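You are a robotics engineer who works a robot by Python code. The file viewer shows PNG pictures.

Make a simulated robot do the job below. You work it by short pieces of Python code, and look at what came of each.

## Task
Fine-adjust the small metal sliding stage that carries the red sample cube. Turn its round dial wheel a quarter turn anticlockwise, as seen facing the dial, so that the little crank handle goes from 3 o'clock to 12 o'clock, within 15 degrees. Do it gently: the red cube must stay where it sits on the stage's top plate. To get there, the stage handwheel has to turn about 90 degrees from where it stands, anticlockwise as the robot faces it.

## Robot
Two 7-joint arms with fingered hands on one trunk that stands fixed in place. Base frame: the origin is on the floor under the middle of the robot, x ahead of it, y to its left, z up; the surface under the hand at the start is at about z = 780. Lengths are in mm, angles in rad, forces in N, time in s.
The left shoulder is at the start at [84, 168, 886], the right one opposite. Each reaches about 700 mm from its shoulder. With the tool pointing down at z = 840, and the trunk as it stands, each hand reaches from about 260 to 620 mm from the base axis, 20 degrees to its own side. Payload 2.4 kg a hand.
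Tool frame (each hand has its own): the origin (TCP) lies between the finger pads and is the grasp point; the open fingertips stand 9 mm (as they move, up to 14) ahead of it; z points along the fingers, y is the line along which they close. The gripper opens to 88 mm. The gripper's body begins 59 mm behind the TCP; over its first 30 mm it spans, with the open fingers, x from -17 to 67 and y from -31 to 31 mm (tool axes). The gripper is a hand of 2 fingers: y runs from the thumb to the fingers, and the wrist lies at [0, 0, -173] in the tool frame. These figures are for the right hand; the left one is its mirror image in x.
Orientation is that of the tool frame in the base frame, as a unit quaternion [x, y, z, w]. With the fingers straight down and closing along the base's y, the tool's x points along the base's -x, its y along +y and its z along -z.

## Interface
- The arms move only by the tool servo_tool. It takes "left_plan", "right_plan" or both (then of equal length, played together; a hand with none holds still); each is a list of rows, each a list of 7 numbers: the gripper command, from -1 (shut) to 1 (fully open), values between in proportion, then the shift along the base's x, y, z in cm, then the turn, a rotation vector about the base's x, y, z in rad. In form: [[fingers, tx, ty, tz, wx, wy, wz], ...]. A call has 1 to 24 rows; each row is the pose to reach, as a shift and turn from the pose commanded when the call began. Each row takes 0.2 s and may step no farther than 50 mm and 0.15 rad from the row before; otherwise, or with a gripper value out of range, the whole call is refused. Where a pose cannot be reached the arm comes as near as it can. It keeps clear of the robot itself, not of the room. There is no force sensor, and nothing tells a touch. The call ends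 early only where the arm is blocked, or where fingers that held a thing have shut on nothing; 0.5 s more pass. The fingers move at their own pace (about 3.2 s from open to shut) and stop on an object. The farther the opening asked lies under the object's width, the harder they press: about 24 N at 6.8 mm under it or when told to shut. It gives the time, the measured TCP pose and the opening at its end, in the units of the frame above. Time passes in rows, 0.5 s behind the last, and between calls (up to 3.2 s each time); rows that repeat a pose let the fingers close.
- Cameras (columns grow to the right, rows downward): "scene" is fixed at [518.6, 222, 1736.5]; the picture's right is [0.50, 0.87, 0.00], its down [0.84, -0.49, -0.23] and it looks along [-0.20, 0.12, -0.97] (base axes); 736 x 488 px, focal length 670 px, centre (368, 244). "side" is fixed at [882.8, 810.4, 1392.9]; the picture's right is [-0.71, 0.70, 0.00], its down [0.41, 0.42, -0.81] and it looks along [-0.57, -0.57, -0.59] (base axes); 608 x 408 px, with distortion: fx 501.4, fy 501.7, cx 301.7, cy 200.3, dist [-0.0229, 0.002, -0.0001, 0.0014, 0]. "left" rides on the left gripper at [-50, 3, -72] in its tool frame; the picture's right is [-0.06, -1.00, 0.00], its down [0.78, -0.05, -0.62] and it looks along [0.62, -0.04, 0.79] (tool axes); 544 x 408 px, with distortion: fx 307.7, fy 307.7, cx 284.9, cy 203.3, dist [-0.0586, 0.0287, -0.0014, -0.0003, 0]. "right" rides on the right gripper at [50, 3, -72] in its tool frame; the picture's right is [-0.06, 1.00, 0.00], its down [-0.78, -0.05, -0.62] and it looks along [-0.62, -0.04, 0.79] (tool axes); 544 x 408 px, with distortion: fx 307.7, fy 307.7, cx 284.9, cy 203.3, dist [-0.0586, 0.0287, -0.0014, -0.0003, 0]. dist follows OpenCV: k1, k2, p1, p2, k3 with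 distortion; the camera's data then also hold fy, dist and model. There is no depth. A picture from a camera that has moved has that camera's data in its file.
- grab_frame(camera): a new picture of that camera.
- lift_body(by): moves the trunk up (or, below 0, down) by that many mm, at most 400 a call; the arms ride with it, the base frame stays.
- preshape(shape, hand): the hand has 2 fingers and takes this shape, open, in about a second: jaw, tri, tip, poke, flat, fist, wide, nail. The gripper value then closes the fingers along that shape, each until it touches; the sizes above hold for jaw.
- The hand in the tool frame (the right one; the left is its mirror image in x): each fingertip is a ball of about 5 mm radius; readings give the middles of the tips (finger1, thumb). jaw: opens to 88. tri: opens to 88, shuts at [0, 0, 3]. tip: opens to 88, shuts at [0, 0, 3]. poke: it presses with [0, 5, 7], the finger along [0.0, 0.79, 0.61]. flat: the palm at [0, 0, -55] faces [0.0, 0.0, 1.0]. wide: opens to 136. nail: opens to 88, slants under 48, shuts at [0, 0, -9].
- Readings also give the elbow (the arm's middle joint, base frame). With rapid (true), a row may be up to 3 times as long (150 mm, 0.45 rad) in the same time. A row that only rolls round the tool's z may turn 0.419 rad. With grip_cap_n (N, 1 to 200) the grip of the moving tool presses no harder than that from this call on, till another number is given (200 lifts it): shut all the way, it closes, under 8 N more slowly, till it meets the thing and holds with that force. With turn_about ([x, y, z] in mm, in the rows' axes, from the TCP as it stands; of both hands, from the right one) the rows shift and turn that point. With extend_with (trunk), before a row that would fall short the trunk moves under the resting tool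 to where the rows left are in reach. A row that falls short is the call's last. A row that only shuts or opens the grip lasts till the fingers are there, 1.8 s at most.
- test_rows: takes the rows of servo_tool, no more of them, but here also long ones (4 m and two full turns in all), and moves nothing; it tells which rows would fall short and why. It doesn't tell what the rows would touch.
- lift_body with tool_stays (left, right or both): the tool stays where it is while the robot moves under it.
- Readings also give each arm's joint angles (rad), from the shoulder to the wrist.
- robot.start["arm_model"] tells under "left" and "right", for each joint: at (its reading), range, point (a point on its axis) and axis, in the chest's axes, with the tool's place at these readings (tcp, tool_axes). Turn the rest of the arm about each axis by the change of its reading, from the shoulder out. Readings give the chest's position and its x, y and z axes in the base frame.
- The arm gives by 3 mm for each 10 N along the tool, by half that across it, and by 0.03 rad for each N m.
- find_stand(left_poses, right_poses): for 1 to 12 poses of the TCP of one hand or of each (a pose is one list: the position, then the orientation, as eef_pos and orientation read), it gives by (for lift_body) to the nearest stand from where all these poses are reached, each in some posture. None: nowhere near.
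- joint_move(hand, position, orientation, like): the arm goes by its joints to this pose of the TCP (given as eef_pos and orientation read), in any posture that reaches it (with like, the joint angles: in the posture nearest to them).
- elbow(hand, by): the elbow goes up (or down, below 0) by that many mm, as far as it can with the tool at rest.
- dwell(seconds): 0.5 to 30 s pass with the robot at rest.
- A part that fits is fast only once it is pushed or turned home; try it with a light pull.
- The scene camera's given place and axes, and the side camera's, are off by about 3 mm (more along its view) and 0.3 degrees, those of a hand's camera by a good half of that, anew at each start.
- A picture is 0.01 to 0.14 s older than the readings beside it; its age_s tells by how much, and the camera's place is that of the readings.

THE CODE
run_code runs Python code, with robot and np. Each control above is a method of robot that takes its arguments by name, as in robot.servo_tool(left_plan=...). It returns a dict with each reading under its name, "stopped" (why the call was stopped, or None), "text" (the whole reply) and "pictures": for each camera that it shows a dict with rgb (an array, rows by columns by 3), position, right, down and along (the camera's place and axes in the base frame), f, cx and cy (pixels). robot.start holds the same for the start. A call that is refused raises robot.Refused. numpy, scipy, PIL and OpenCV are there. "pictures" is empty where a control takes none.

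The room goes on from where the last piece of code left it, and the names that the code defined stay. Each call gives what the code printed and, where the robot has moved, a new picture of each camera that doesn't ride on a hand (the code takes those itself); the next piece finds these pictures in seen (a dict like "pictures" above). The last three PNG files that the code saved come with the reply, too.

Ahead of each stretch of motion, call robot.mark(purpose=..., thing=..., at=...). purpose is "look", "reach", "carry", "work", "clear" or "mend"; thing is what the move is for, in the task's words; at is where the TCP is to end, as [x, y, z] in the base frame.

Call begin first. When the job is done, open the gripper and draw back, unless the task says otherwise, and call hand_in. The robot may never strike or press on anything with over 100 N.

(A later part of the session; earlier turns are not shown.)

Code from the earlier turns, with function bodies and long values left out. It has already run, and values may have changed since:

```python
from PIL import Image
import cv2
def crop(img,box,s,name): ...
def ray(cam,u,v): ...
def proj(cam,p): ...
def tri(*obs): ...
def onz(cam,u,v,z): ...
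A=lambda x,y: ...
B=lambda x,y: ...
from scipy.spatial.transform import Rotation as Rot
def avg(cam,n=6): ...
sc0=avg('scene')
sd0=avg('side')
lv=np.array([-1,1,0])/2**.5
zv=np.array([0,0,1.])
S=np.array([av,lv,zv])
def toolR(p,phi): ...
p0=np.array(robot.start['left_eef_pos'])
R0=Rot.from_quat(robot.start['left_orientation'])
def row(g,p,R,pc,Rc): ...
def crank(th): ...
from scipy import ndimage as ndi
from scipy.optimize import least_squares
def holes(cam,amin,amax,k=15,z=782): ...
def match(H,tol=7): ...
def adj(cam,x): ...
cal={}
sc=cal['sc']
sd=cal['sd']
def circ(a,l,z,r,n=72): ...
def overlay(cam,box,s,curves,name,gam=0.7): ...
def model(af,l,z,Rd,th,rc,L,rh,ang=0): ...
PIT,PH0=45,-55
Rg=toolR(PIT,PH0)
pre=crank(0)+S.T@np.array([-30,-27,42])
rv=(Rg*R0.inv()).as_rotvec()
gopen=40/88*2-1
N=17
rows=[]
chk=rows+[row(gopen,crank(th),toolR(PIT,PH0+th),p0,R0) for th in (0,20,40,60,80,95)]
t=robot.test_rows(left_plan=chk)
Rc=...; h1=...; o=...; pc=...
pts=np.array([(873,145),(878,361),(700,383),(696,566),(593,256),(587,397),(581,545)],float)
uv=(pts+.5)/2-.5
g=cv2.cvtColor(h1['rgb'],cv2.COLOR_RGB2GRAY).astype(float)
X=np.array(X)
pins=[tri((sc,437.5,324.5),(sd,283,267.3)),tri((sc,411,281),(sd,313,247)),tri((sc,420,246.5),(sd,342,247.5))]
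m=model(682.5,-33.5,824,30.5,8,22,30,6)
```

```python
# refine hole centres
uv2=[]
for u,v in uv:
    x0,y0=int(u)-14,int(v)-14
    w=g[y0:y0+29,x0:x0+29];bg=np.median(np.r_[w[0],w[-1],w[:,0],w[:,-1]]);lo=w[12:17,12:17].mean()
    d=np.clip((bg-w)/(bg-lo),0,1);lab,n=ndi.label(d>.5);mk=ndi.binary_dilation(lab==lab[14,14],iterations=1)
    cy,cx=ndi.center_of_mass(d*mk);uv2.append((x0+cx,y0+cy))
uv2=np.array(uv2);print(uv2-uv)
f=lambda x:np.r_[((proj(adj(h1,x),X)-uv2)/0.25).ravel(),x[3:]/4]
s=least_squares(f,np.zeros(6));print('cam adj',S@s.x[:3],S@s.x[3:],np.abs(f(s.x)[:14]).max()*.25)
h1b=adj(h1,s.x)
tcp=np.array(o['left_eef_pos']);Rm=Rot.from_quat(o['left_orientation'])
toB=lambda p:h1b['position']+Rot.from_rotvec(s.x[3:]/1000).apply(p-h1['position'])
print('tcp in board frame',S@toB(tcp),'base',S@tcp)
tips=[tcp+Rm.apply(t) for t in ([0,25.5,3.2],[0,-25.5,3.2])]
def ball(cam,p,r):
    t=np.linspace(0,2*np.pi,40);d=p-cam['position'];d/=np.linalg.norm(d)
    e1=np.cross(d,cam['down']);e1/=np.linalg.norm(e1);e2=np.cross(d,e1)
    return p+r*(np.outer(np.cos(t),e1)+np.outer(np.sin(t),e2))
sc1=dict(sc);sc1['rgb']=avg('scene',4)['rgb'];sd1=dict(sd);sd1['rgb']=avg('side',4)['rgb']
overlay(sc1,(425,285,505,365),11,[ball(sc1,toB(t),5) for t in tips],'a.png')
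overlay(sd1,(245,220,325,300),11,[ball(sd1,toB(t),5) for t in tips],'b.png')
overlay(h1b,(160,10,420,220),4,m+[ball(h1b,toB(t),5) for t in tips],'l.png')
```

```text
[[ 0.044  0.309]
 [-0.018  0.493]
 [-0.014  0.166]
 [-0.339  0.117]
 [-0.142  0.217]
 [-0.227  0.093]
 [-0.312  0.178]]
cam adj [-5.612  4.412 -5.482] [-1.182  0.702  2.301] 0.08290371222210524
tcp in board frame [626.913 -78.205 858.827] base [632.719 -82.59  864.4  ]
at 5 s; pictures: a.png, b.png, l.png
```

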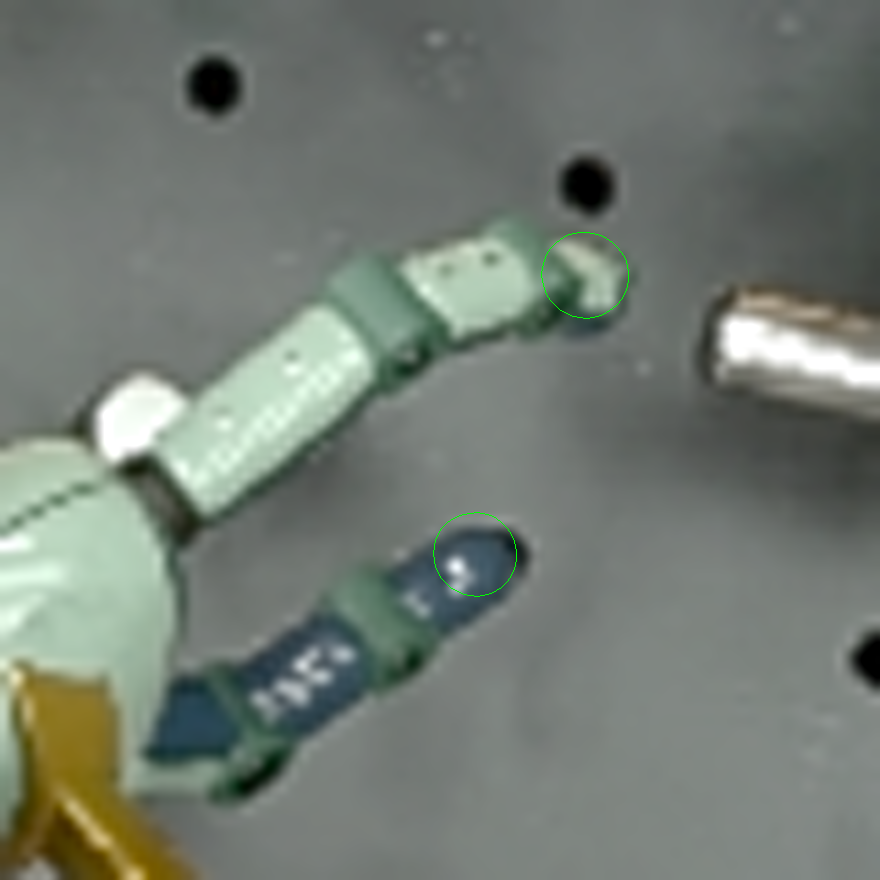

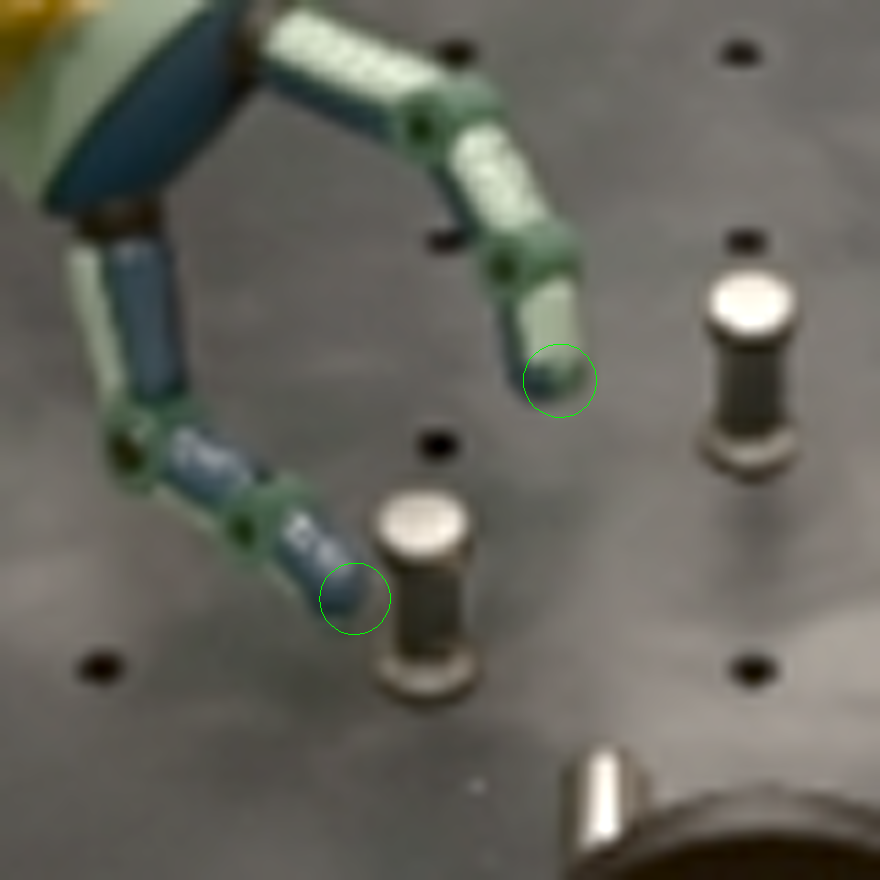

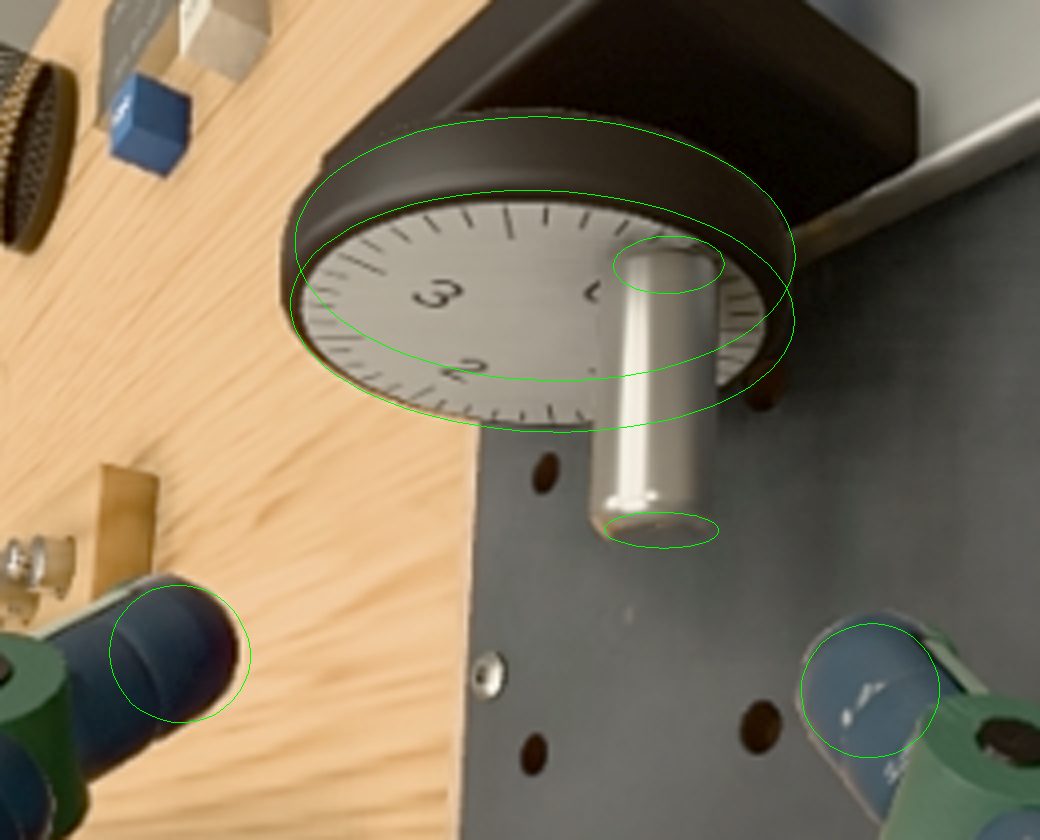

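```python
A2=lambda x,y:(sc1,425+(x+.5)/11-.5,285+(y+.5)/11-.5)
B2=lambda x,y:(sd1,245+(x+.5)/11-.5,220+(y+.5)/11-.5)
t1,e1=tri(A2(584,287),B2(546,368));t2,e2=tri(A2(483,565),B2(338,586))
print(S@t1,e1,S@t2,e2,np.linalg.norm(t1-t2))
tcpB=(t1+t2)/2-Rm.apply([0,0,3.2]);print('tcp board',S@tcpB)
# dial face edge fit
gg=cv2.GaussianBlur(g,(0,0),0.5)
E=[]
for tt in np.radians(np.arange(0,360,6)):
    rr=np.linspace(25.5,31,45)
    Q=np.c_[np.full(45,683),-33.5+rr*np.cos(tt),825+rr*np.sin(tt)]@S
    q=proj(h1b,Q);val=ndi.map_coordinates(gg,[q[:,1],q[:,0]],order=1)
    d=np.diff(val);k=d.argmin()
    if val[:k+1].max()>120 and val[k:].min()<55 and 2<k<41:E.append((q[k]+q[k+1])/2)
E=np.array(E);print(len(E))
def res(x):
    out=[]
    for u,v in E:
        o_,r_=ray(h1b,u,v);o_=S@o_;r_=S@r_;p=o_+r_*(x[0]-o_[0])/r_[0]
        out.append(np.hypot(p[1]+33.5,p[2]-x[1])-x[2])
    return out
s2=least_squares(res,[683,825,28],loss='soft_l1',f_scale=.2);print(s2.x,np.std(res(s2.x)))
m=model(s2.x[0],-33.5,s2.x[1],s2.x[2],0,22,30,6)
overlay(h1b,(210,10,390,170),6,m,'l.png')
def box(x0,x1,y0,y1,z0,z1):
    c=lambda *p:tcpB+Rm.apply(np.array(p,float))
    L=[]
    for y in(y0,y1):L.append(np.array([c(x0,y,z0),c(x1,y,z0),c(x1,y,z1),c(x0,y,z1),c(x0,y,z0)]))
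    for x in(x0,x1):
        for z in(z0,z1):L.append(np.array([c(x,y0,z),c(x,y1,z)]))
    return L
bx=box(20,55,-13,13,-115,-90)
overlay(sc1,(320,280,520,420),5,bx,'a.png');overlay(sd1,(190,150,350,310),6,bx,'b.png')
```

```text
[629.136 -63.475 880.619] [0.0, 0.0] [630.096 -92.881 840.15 ] [0.4, 0.4] 50.03418620566979
tcp board [627.357 -80.031 861.689]
20
[682.28  824.96   28.225] 0.16297666089900822
at 5 s; pictures: l.png, a.png, b.png
```

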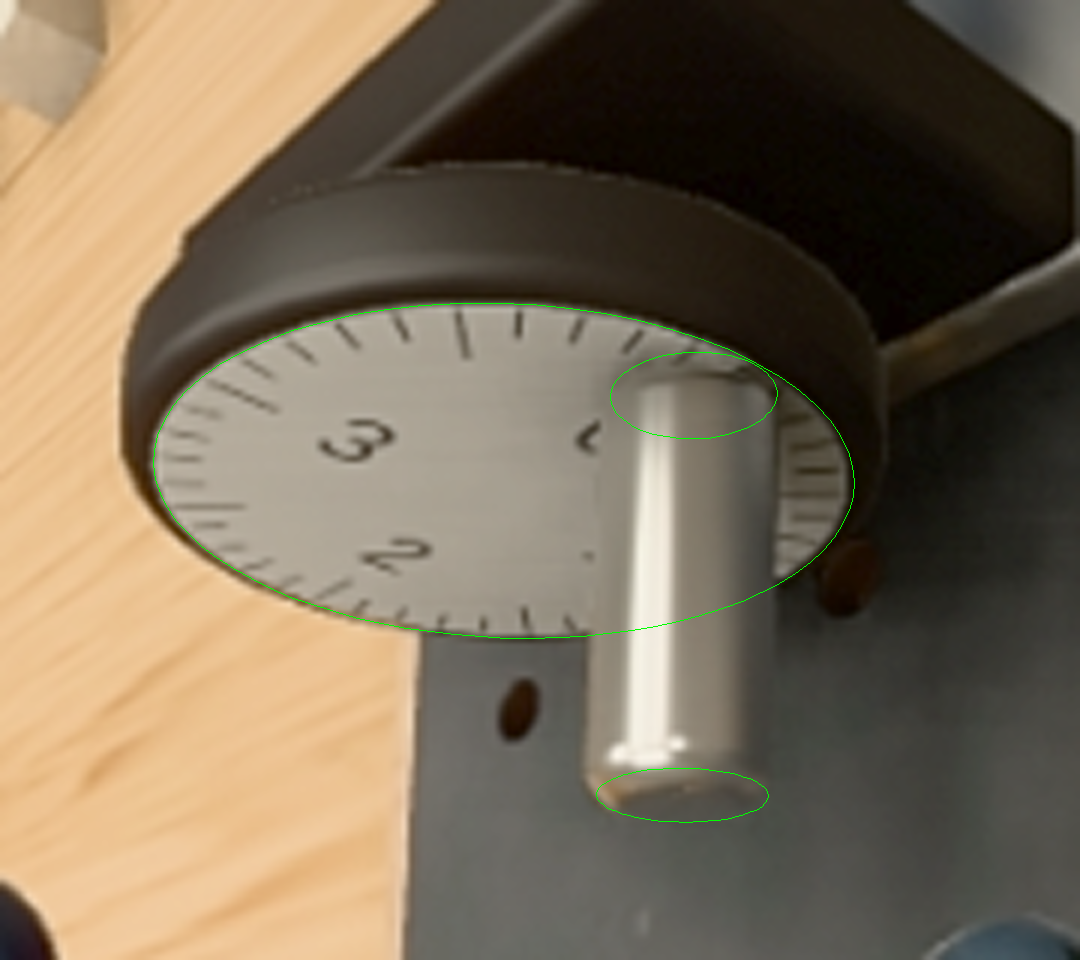

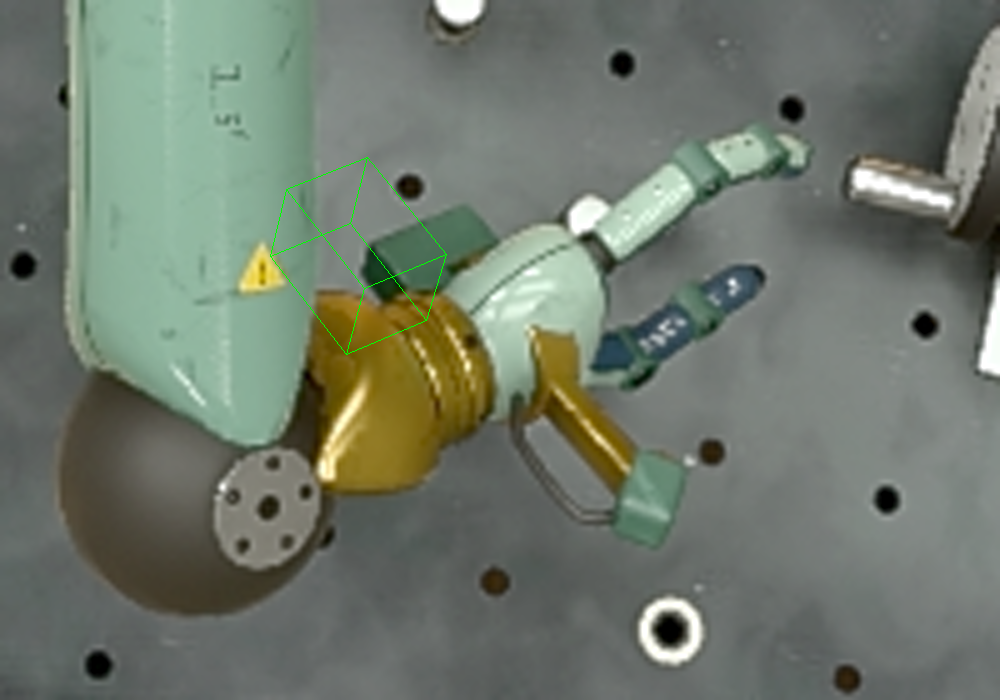

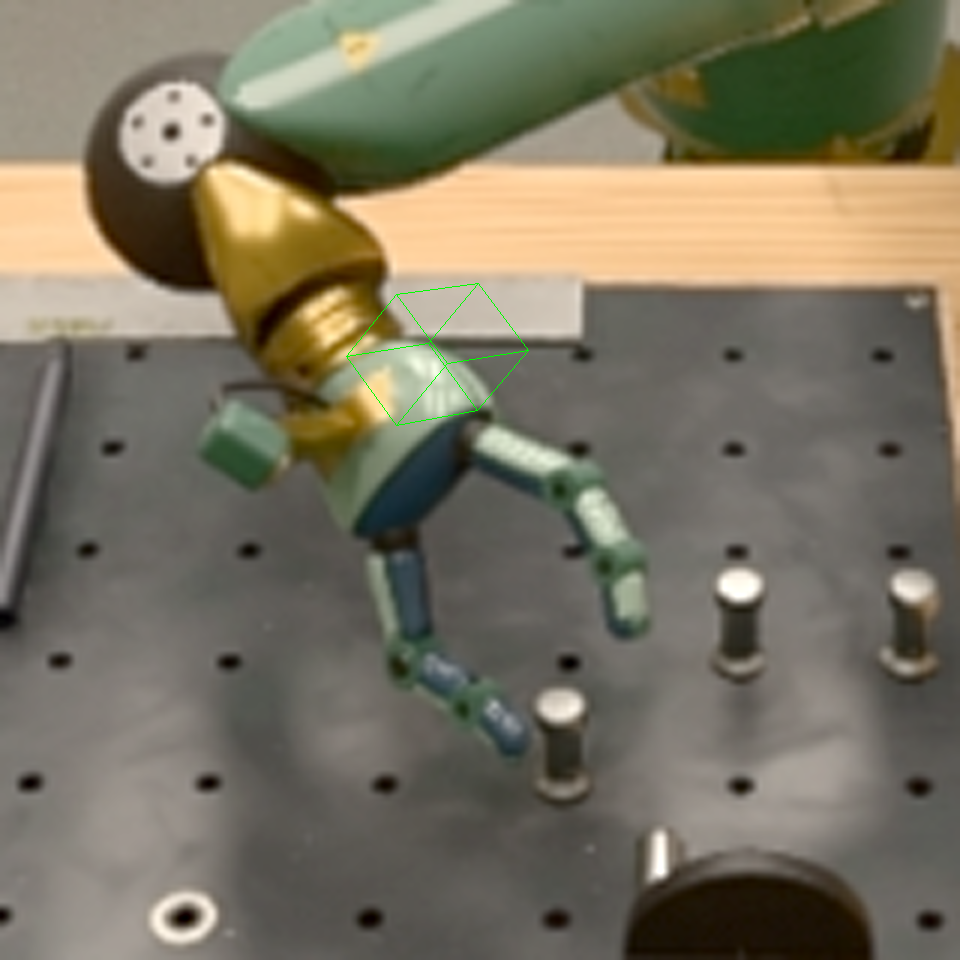

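```python
def tool_on_y(x,y,yy):
    o_,r_=ray(sc1,320+(x+.5)/5-.5,280+(y+.5)/5-.5)
    o_=Rm.inv().apply(o_-tcpB);r_=Rm.inv().apply(r_);return o_+r_*(yy-o_[1])/r_[1]
G_B=S.T@np.array([663.5,-55.5,825])
for yy in(6,10,15):
    for q in[(366,248),(468,205),(495,238),(388,275)]:
        p=tool_on_y(*q,yy);pl=p*[1,-1,1]
        print(yy,p,'low corner at grasp',S@(G_B+Rg.apply(pl)))
    print('  ',tool_on_y(362,268,-yy))
crop(sc0['rgb'],(0,260,180,410),5,'a.png');crop(sd0['rgb'],(350,0,470,130),7,'b.png')
```

```text
6 [  34.62     6.    -102.843] low corner at grasp [566.298 -98.458 847.755]
6 [ 34.937   6.    -70.7  ] low corner at grasp [588.803 -79.656 834.59 ]
6 [ 22.96   6.   -70.76] low corner at grasp [597.23  -86.629 839.472]
6 [  24.999    6.    -102.707] low corner at grasp [ 573.198 -103.952  851.602]
   [ 36.986  -6.    -99.855]
10 [  32.166   10.    -105.394] low corner at grasp [ 566.231 -103.652  846.508]
10 [ 32.481  10.    -73.454] low corner at grasp [588.593 -84.969 833.427]
10 [ 20.579  10.    -73.514] low corner at grasp [596.966 -91.897 838.278]
10 [  22.605   10.    -105.259] low corner at grasp [ 573.087 -109.111  850.331]
   [ 39.41  -10.    -97.333]
15 [  29.097   15.    -108.582] low corner at grasp [ 566.146 -110.144  844.95 ]
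15 [ 29.41   15.    -76.897] low corner at grasp [588.33  -91.609 831.972]
15 [ 17.603  15.    -76.955] low corner at grasp [596.637 -98.482 836.785]
15 [  19.613   15.    -108.448] low corner at grasp [ 572.947 -115.559  848.742]
   [ 42.439 -15.    -94.181]
at 5 s; pictures: a.png, b.png
```

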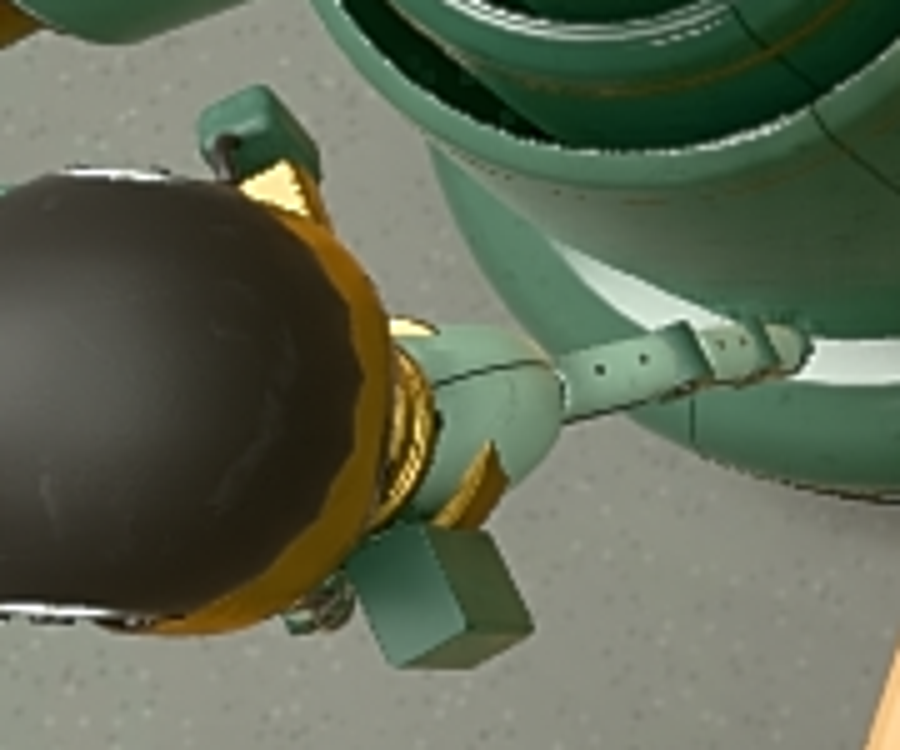

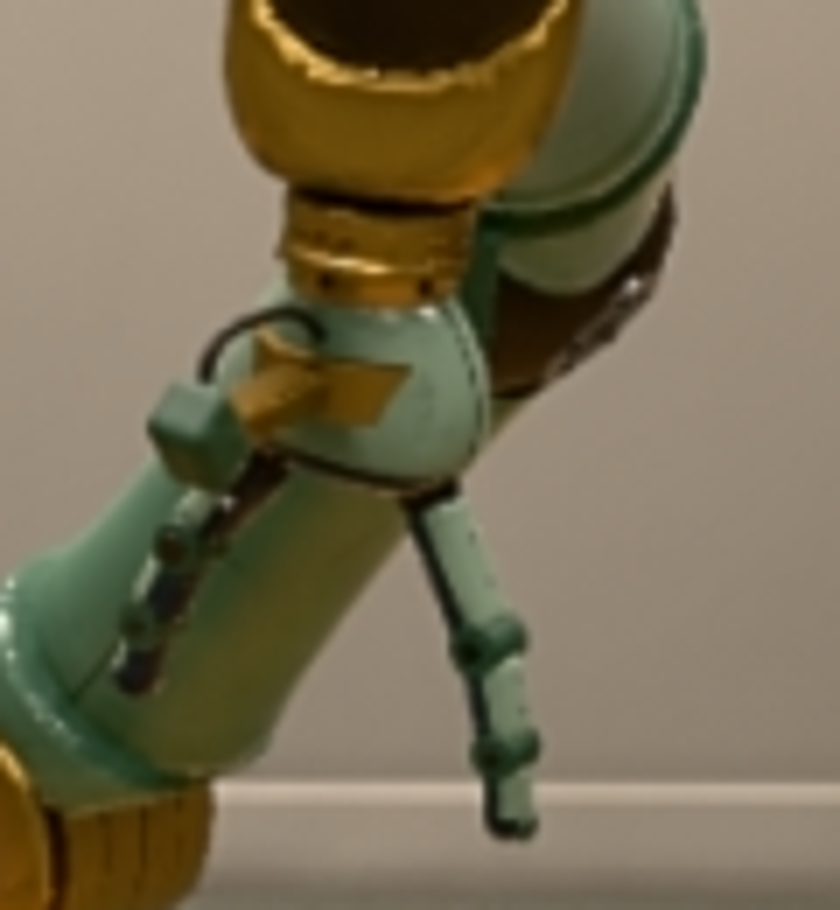

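```python
off=S.T@np.array([7,-2.6,4.5])
C=S.T@np.array([663.5,-33.5,825])+off
def uvec(ph):ph=np.radians(ph);return np.cos(ph)*zv+np.sin(ph)*lv
G=crank(0)+0.5*uvec(PH0)
yv=Rg.apply([0,1,0]);D=pc-G;Dy=(D@yv)*yv
g2=26/88*2-1
N=8;rows=[]
for i in range(1,N+1):
    t=i/N;s_=t*t*(3-2*t)
    rows.append(row(gopen+(g2-gopen)*t,G+(D-Dy)*(1-s_)+Dy*(1-s_)**2,Rg,pc,Rc))
robot.mark(purpose='reach',thing='crank handle of the stage dial wheel',at=[float(v) for v in G])
o=robot.servo_tool(left_plan=rows);print(G,o['stopped'],o['text']);pc=G.copy()
h2=avg('left',4);crop(h2['rgb'],(0,0,544,408),2,'l.png')
sc1=dict(sc);sc1['rgb']=avg('scene',4)['rgb'];sd1=dict(sd);sd1['rgb']=avg('side',4)['rgb']
tips=[G-off+Rg.apply(t) for t in ([0,18.5,3.2],[0,-18.5,3.2])]
overlay(sc1,(460,280,540,360),11,[ball(sc1,t,5) for t in tips],'a.png')
overlay(sd1,(260,255,340,335),11,[ball(sd1,t,5) for t in tips],'b.png')
```

```text
[515.488 432.743 829.787] None clock: 6.6
left_eef_pos: [514.6, 431.9, 830.5]
left_orientation: [-0.153, 0.824, 0.525, 0.149]
left_gripper_width: 25.6
left_shape: jaw
left_fingertips: [[-0.1, 17.8, 3.0], [0.1, -19.5, 4.1]]
left_joint angles: [-0.695, 2.395, 0.613, 1.459, 1.031, -1.648, 2.517]
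left_elbow: [267.8, 341.8, 988.6]
right_eef_pos: [357.1, 26.8, 1070.8]
right_orientation: [-0.001, 1.0, -0.001, -0.001]
right_gripper_width: 87.8
right_shape: jaw
right_fingertips: [[-0.2, 49.3, 4.5], [0.3, -50.7, 2.9]]
right_joint angles: [2.882, 0.028, -1.827, 0.939, 2.571, -2.012, -0.565]
right_elbow: [222.8, -150.4, 1116.5]
left joints allow a turn about the tool's z of: [5.585, -0.524]
trunk travel left (down, up): [-120.0, 730.0]
chest position: [67.8, 1.7, 890.9]
chest axes: [[0.9655, -0.0004, -0.2605], [0.0, 1.0, -0.0014], [0.2605, 0.0013, 0.9655]]
at 7 s; pictures: scene, side, l.png, a.png, b.png
```

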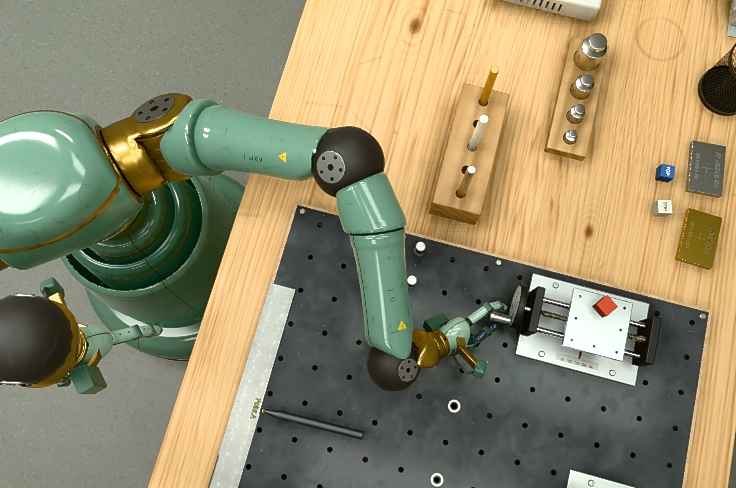

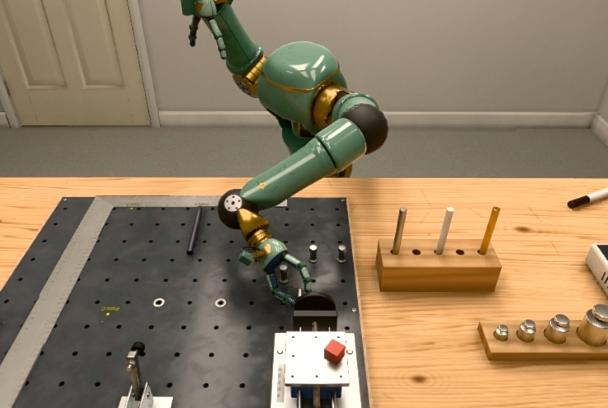

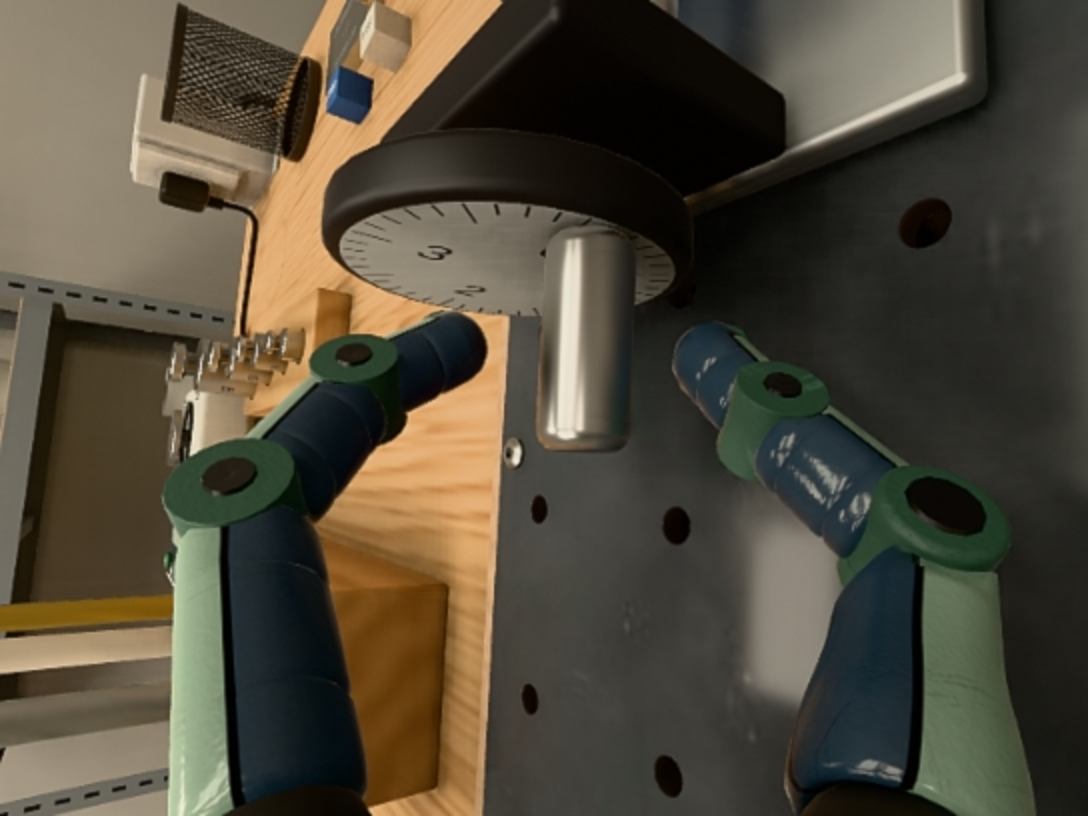

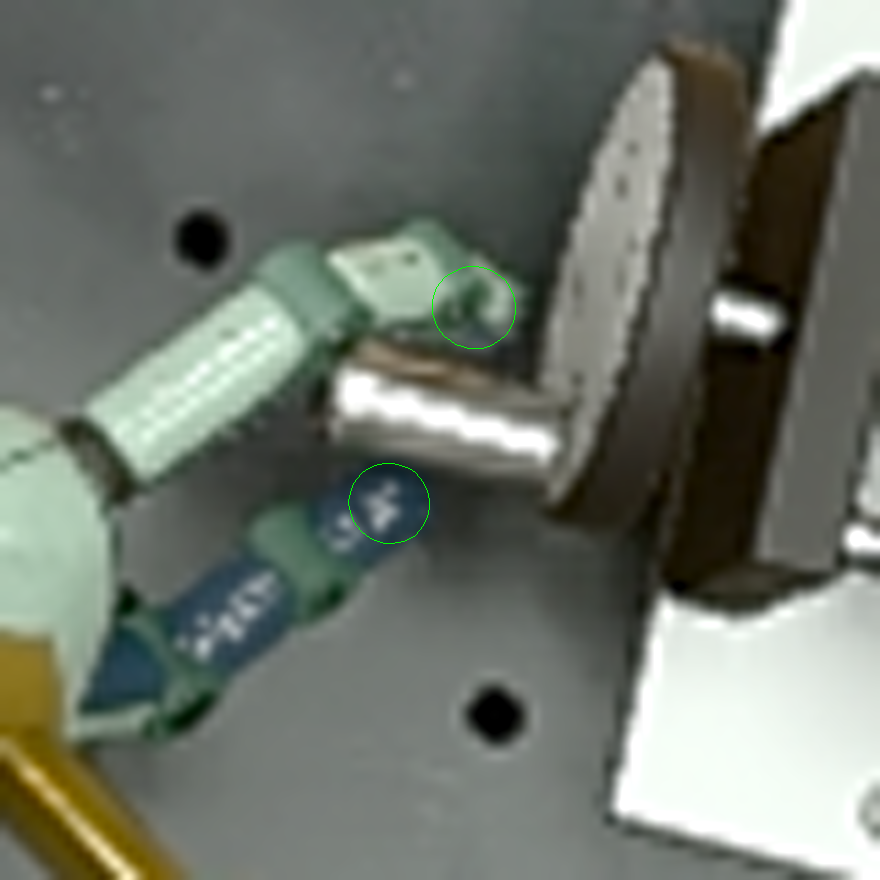

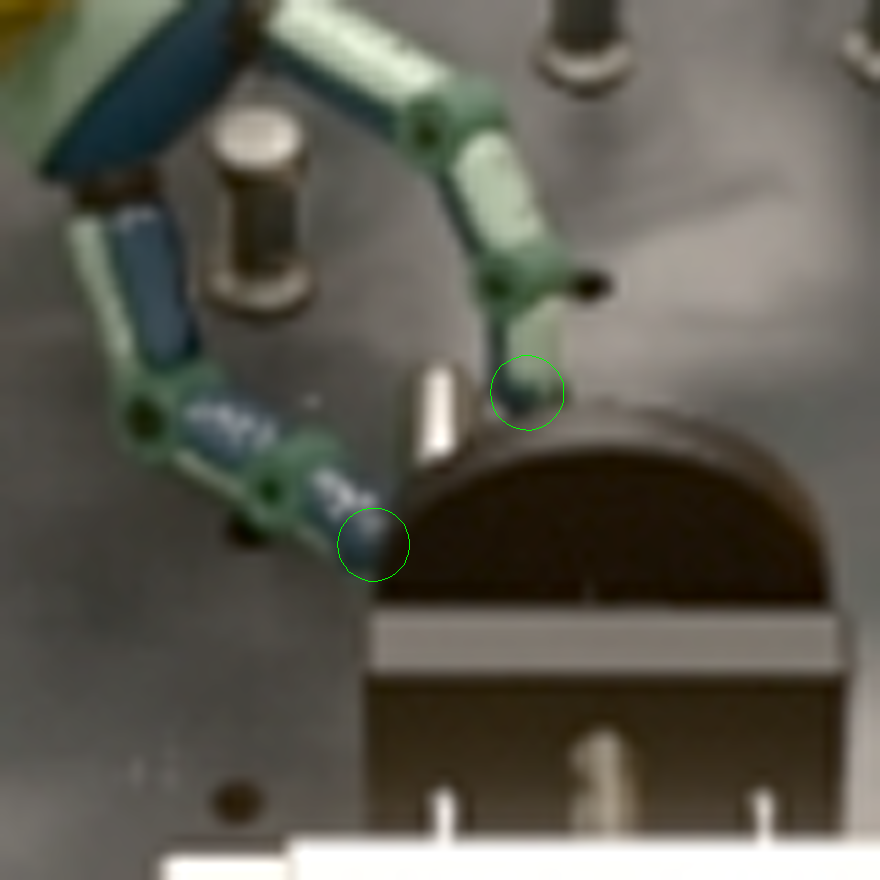

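```python
C=C-0.7*zv
G=crank(0)+0.5*uvec(PH0)
robot.mark(purpose='reach',thing='crank handle of the stage dial wheel',at=[float(v) for v in G])
rows=[row(-1,G,Rg,pc,Rc) for i in range(3)]
o=robot.servo_tool(left_plan=rows,grip_cap_n=12);print(G,o['stopped'],o['text']);pc=G.copy()
h3=avg('left',4);crop(h3['rgb'],(0,0,544,408),2,'l.png')
sc1=dict(sc);sc1['rgb']=avg('scene',4)['rgb'];sd1=dict(sd);sd1['rgb']=avg('side',4)['rgb']
overlay(sc1,(460,280,540,360),11,[],'a.png')
overlay(sd1,(260,255,340,335),11,[],'b.png')
```

```text
[515.488 432.743 829.087] None clock: 8.2
left_eef_pos: [513.9, 433.1, 829.7]
left_orientation: [-0.153, 0.824, 0.525, 0.149]
left_gripper_width: 8.1
left_shape: jaw
left_fingertips: [[0.4, 8.9, 2.6], [0.7, -8.8, 2.9]]
left_joint angles: [-0.696, 2.395, 0.613, 1.459, 1.031, -1.648, 2.52]
left_elbow: [267.3, 341.1, 985.6]
right_eef_pos: [357.2, 26.9, 1070.8]
right_orientation: [-0.001, 1.0, -0.001, -0.001]
right_gripper_width: 87.8
right_shape: jaw
right_fingertips: [[-0.2, 49.3, 4.5], [0.3, -50.7, 2.9]]
right_joint angles: [2.882, 0.028, -1.827, 0.941, 2.571, -2.012, -0.564]
right_elbow: [222.8, -150.4, 1116.5]
left joints allow a turn about the tool's z of: [5.585, -0.524]
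trunk travel left (down, up): [-120.0, 730.0]
chest position: [68.0, 1.9, 890.8]
chest axes: [[0.9654, -0.0004, -0.2608], [-0.0001, 1.0, -0.0016], [0.2608, 0.0015, 0.9654]]
at 8 s; pictures: scene, side, l.png, a.png, b.png
```

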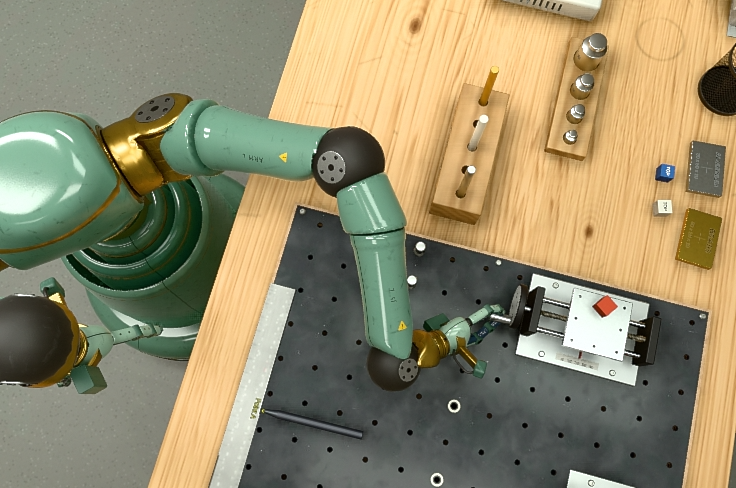

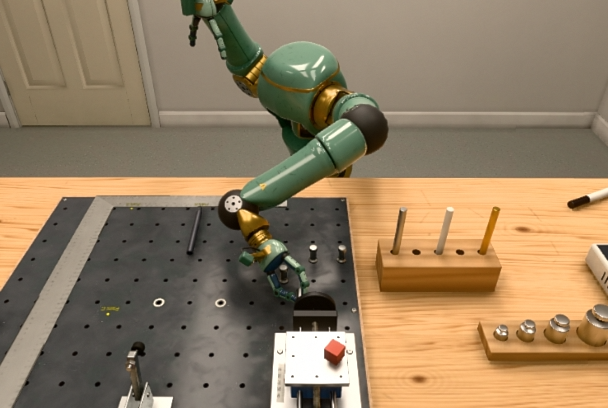

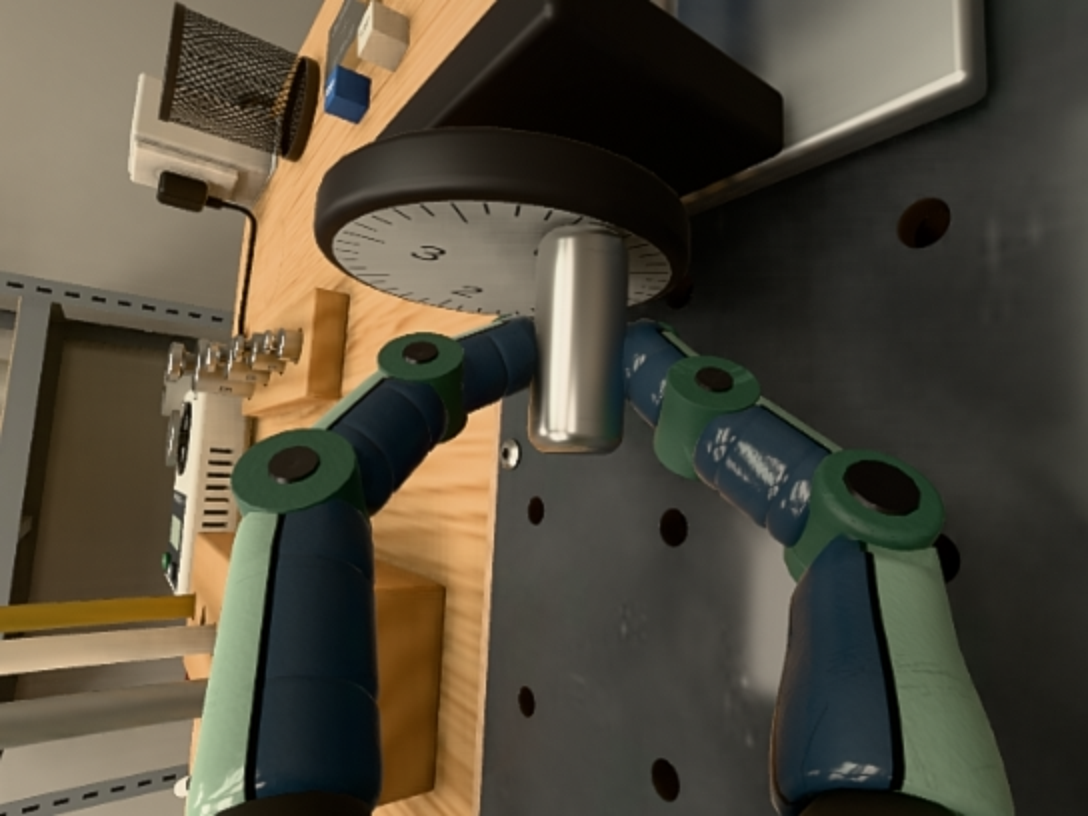

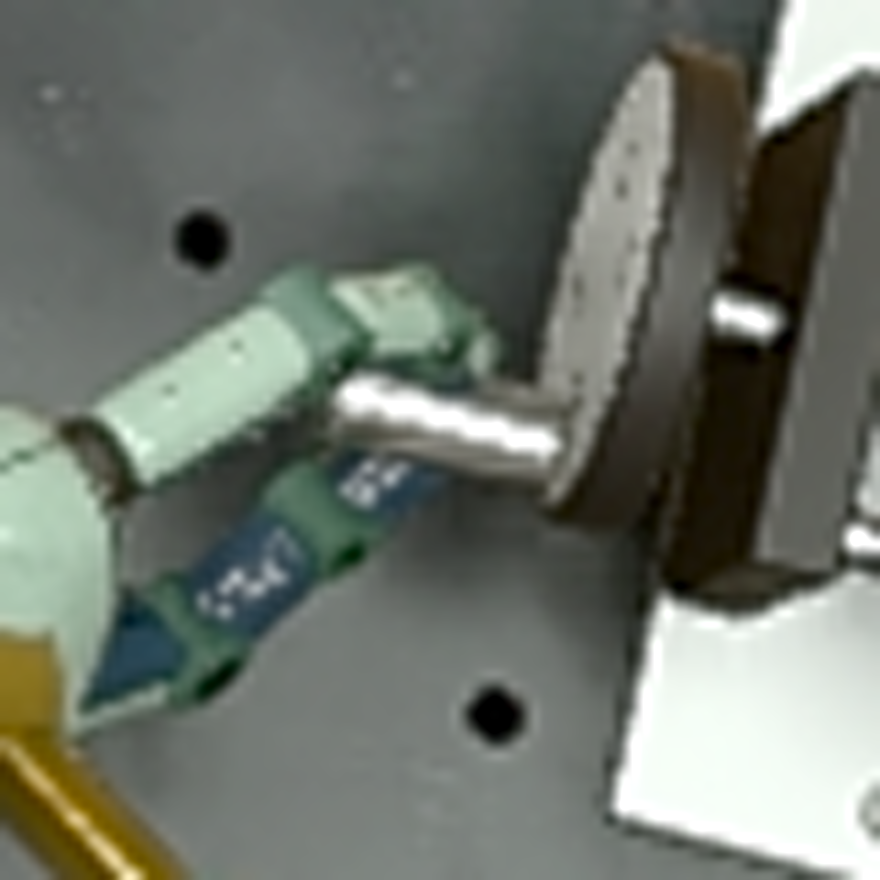

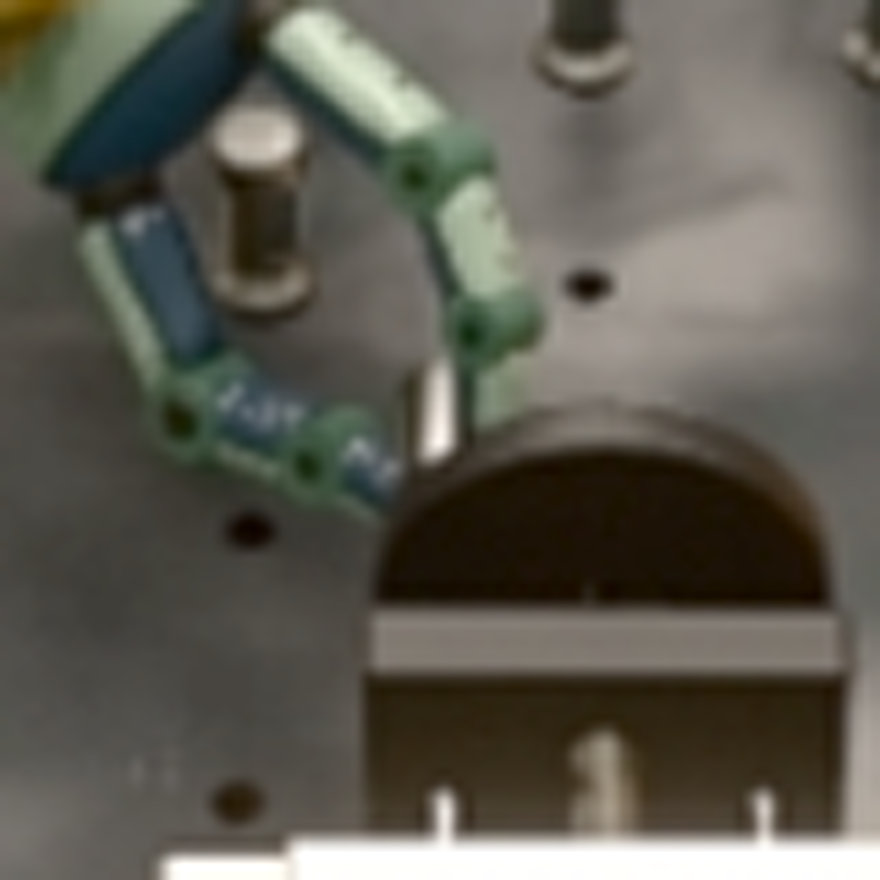

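```python
N=20;rows=[]
for i in range(1,N+1):
    t=i/N;th=90*t*t*(3-2*t)
    pe=crank(th)+0.5*uvec(PH0+th);Re=toolR(PIT,PH0+th)
    rows.append(row(-1,pe,Re,pc,Rc))
t=robot.test_rows(left_plan=rows);print(t['text'])
if 'every row is in reach' in t['text']:
    robot.mark(purpose='work',thing='dial wheel, a quarter turn anticlockwise by its crank handle',at=[float(v) for v in pe])
    o=robot.servo_tool(left_plan=rows);print(pe,o['stopped'],o['text']);pc,Rc=pe.copy(),Re
    h4=avg('left',4);crop(h4['rgb'],(0,0,544,408),2,'l.png')
    sc1=dict(sc);sc1['rgb']=avg('scene',4)['rgb'];sd1=dict(sd);sd1['rgb']=avg('side',4)['rgb']
    m=model(682.3,-33.5,825,30.5,8,22,30,6,90)[2:]
    overlay(sc1,(450,250,670,400),5,m,'a.png')
    overlay(sd1,(260,240,380,390),6,m,'b.png')
```

```text
every row is in reach
left fingertips at the last pose, as now bent (base frame): [[495.0, 454.0, 845.0], [505.0, 444.0, 855.0]]
[499.439 448.791 851.21 ] None clock: 12.4
left_eef_pos: [497.9, 447.7, 851.7]
left_orientation: [-0.444, 0.77, -0.118, 0.444]
left_gripper_width: 6.3
left_shape: jaw
left_fingertips: [[0.4, 8.9, 2.6], [-0.1, -8.4, 4.2]]
left_joint angles: [-0.41, 1.6, 0.899, 1.768, 1.148, -0.955, 2.95]
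left_elbow: [113.2, 437.9, 897.9]
right_eef_pos: [357.0, 26.6, 1070.8]
right_orientation: [-0.001, 1.0, -0.001, -0.001]
right_gripper_width: 87.8
right_shape: jaw
right_fingertips: [[-0.2, 49.3, 4.5], [0.3, -50.7, 2.9]]
right_joint angles: [2.88, 0.028, -1.829, 0.939, 2.569, -2.012, -0.567]
right_elbow: [224.2, -147.9, 1115.7]
left joints allow a turn about the tool's z of: [5.934, 0.0]
trunk travel left (down, up): [-120.0, 730.0]
chest position: [67.7, 1.3, 890.3]
chest axes: [[0.9657, -0.0004, -0.2598], [0.0, 1.0, -0.0017], [0.2598, 0.0017, 0.9657]]
at 13 s; pictures: scene, side, l.png, a.png, b.png
```

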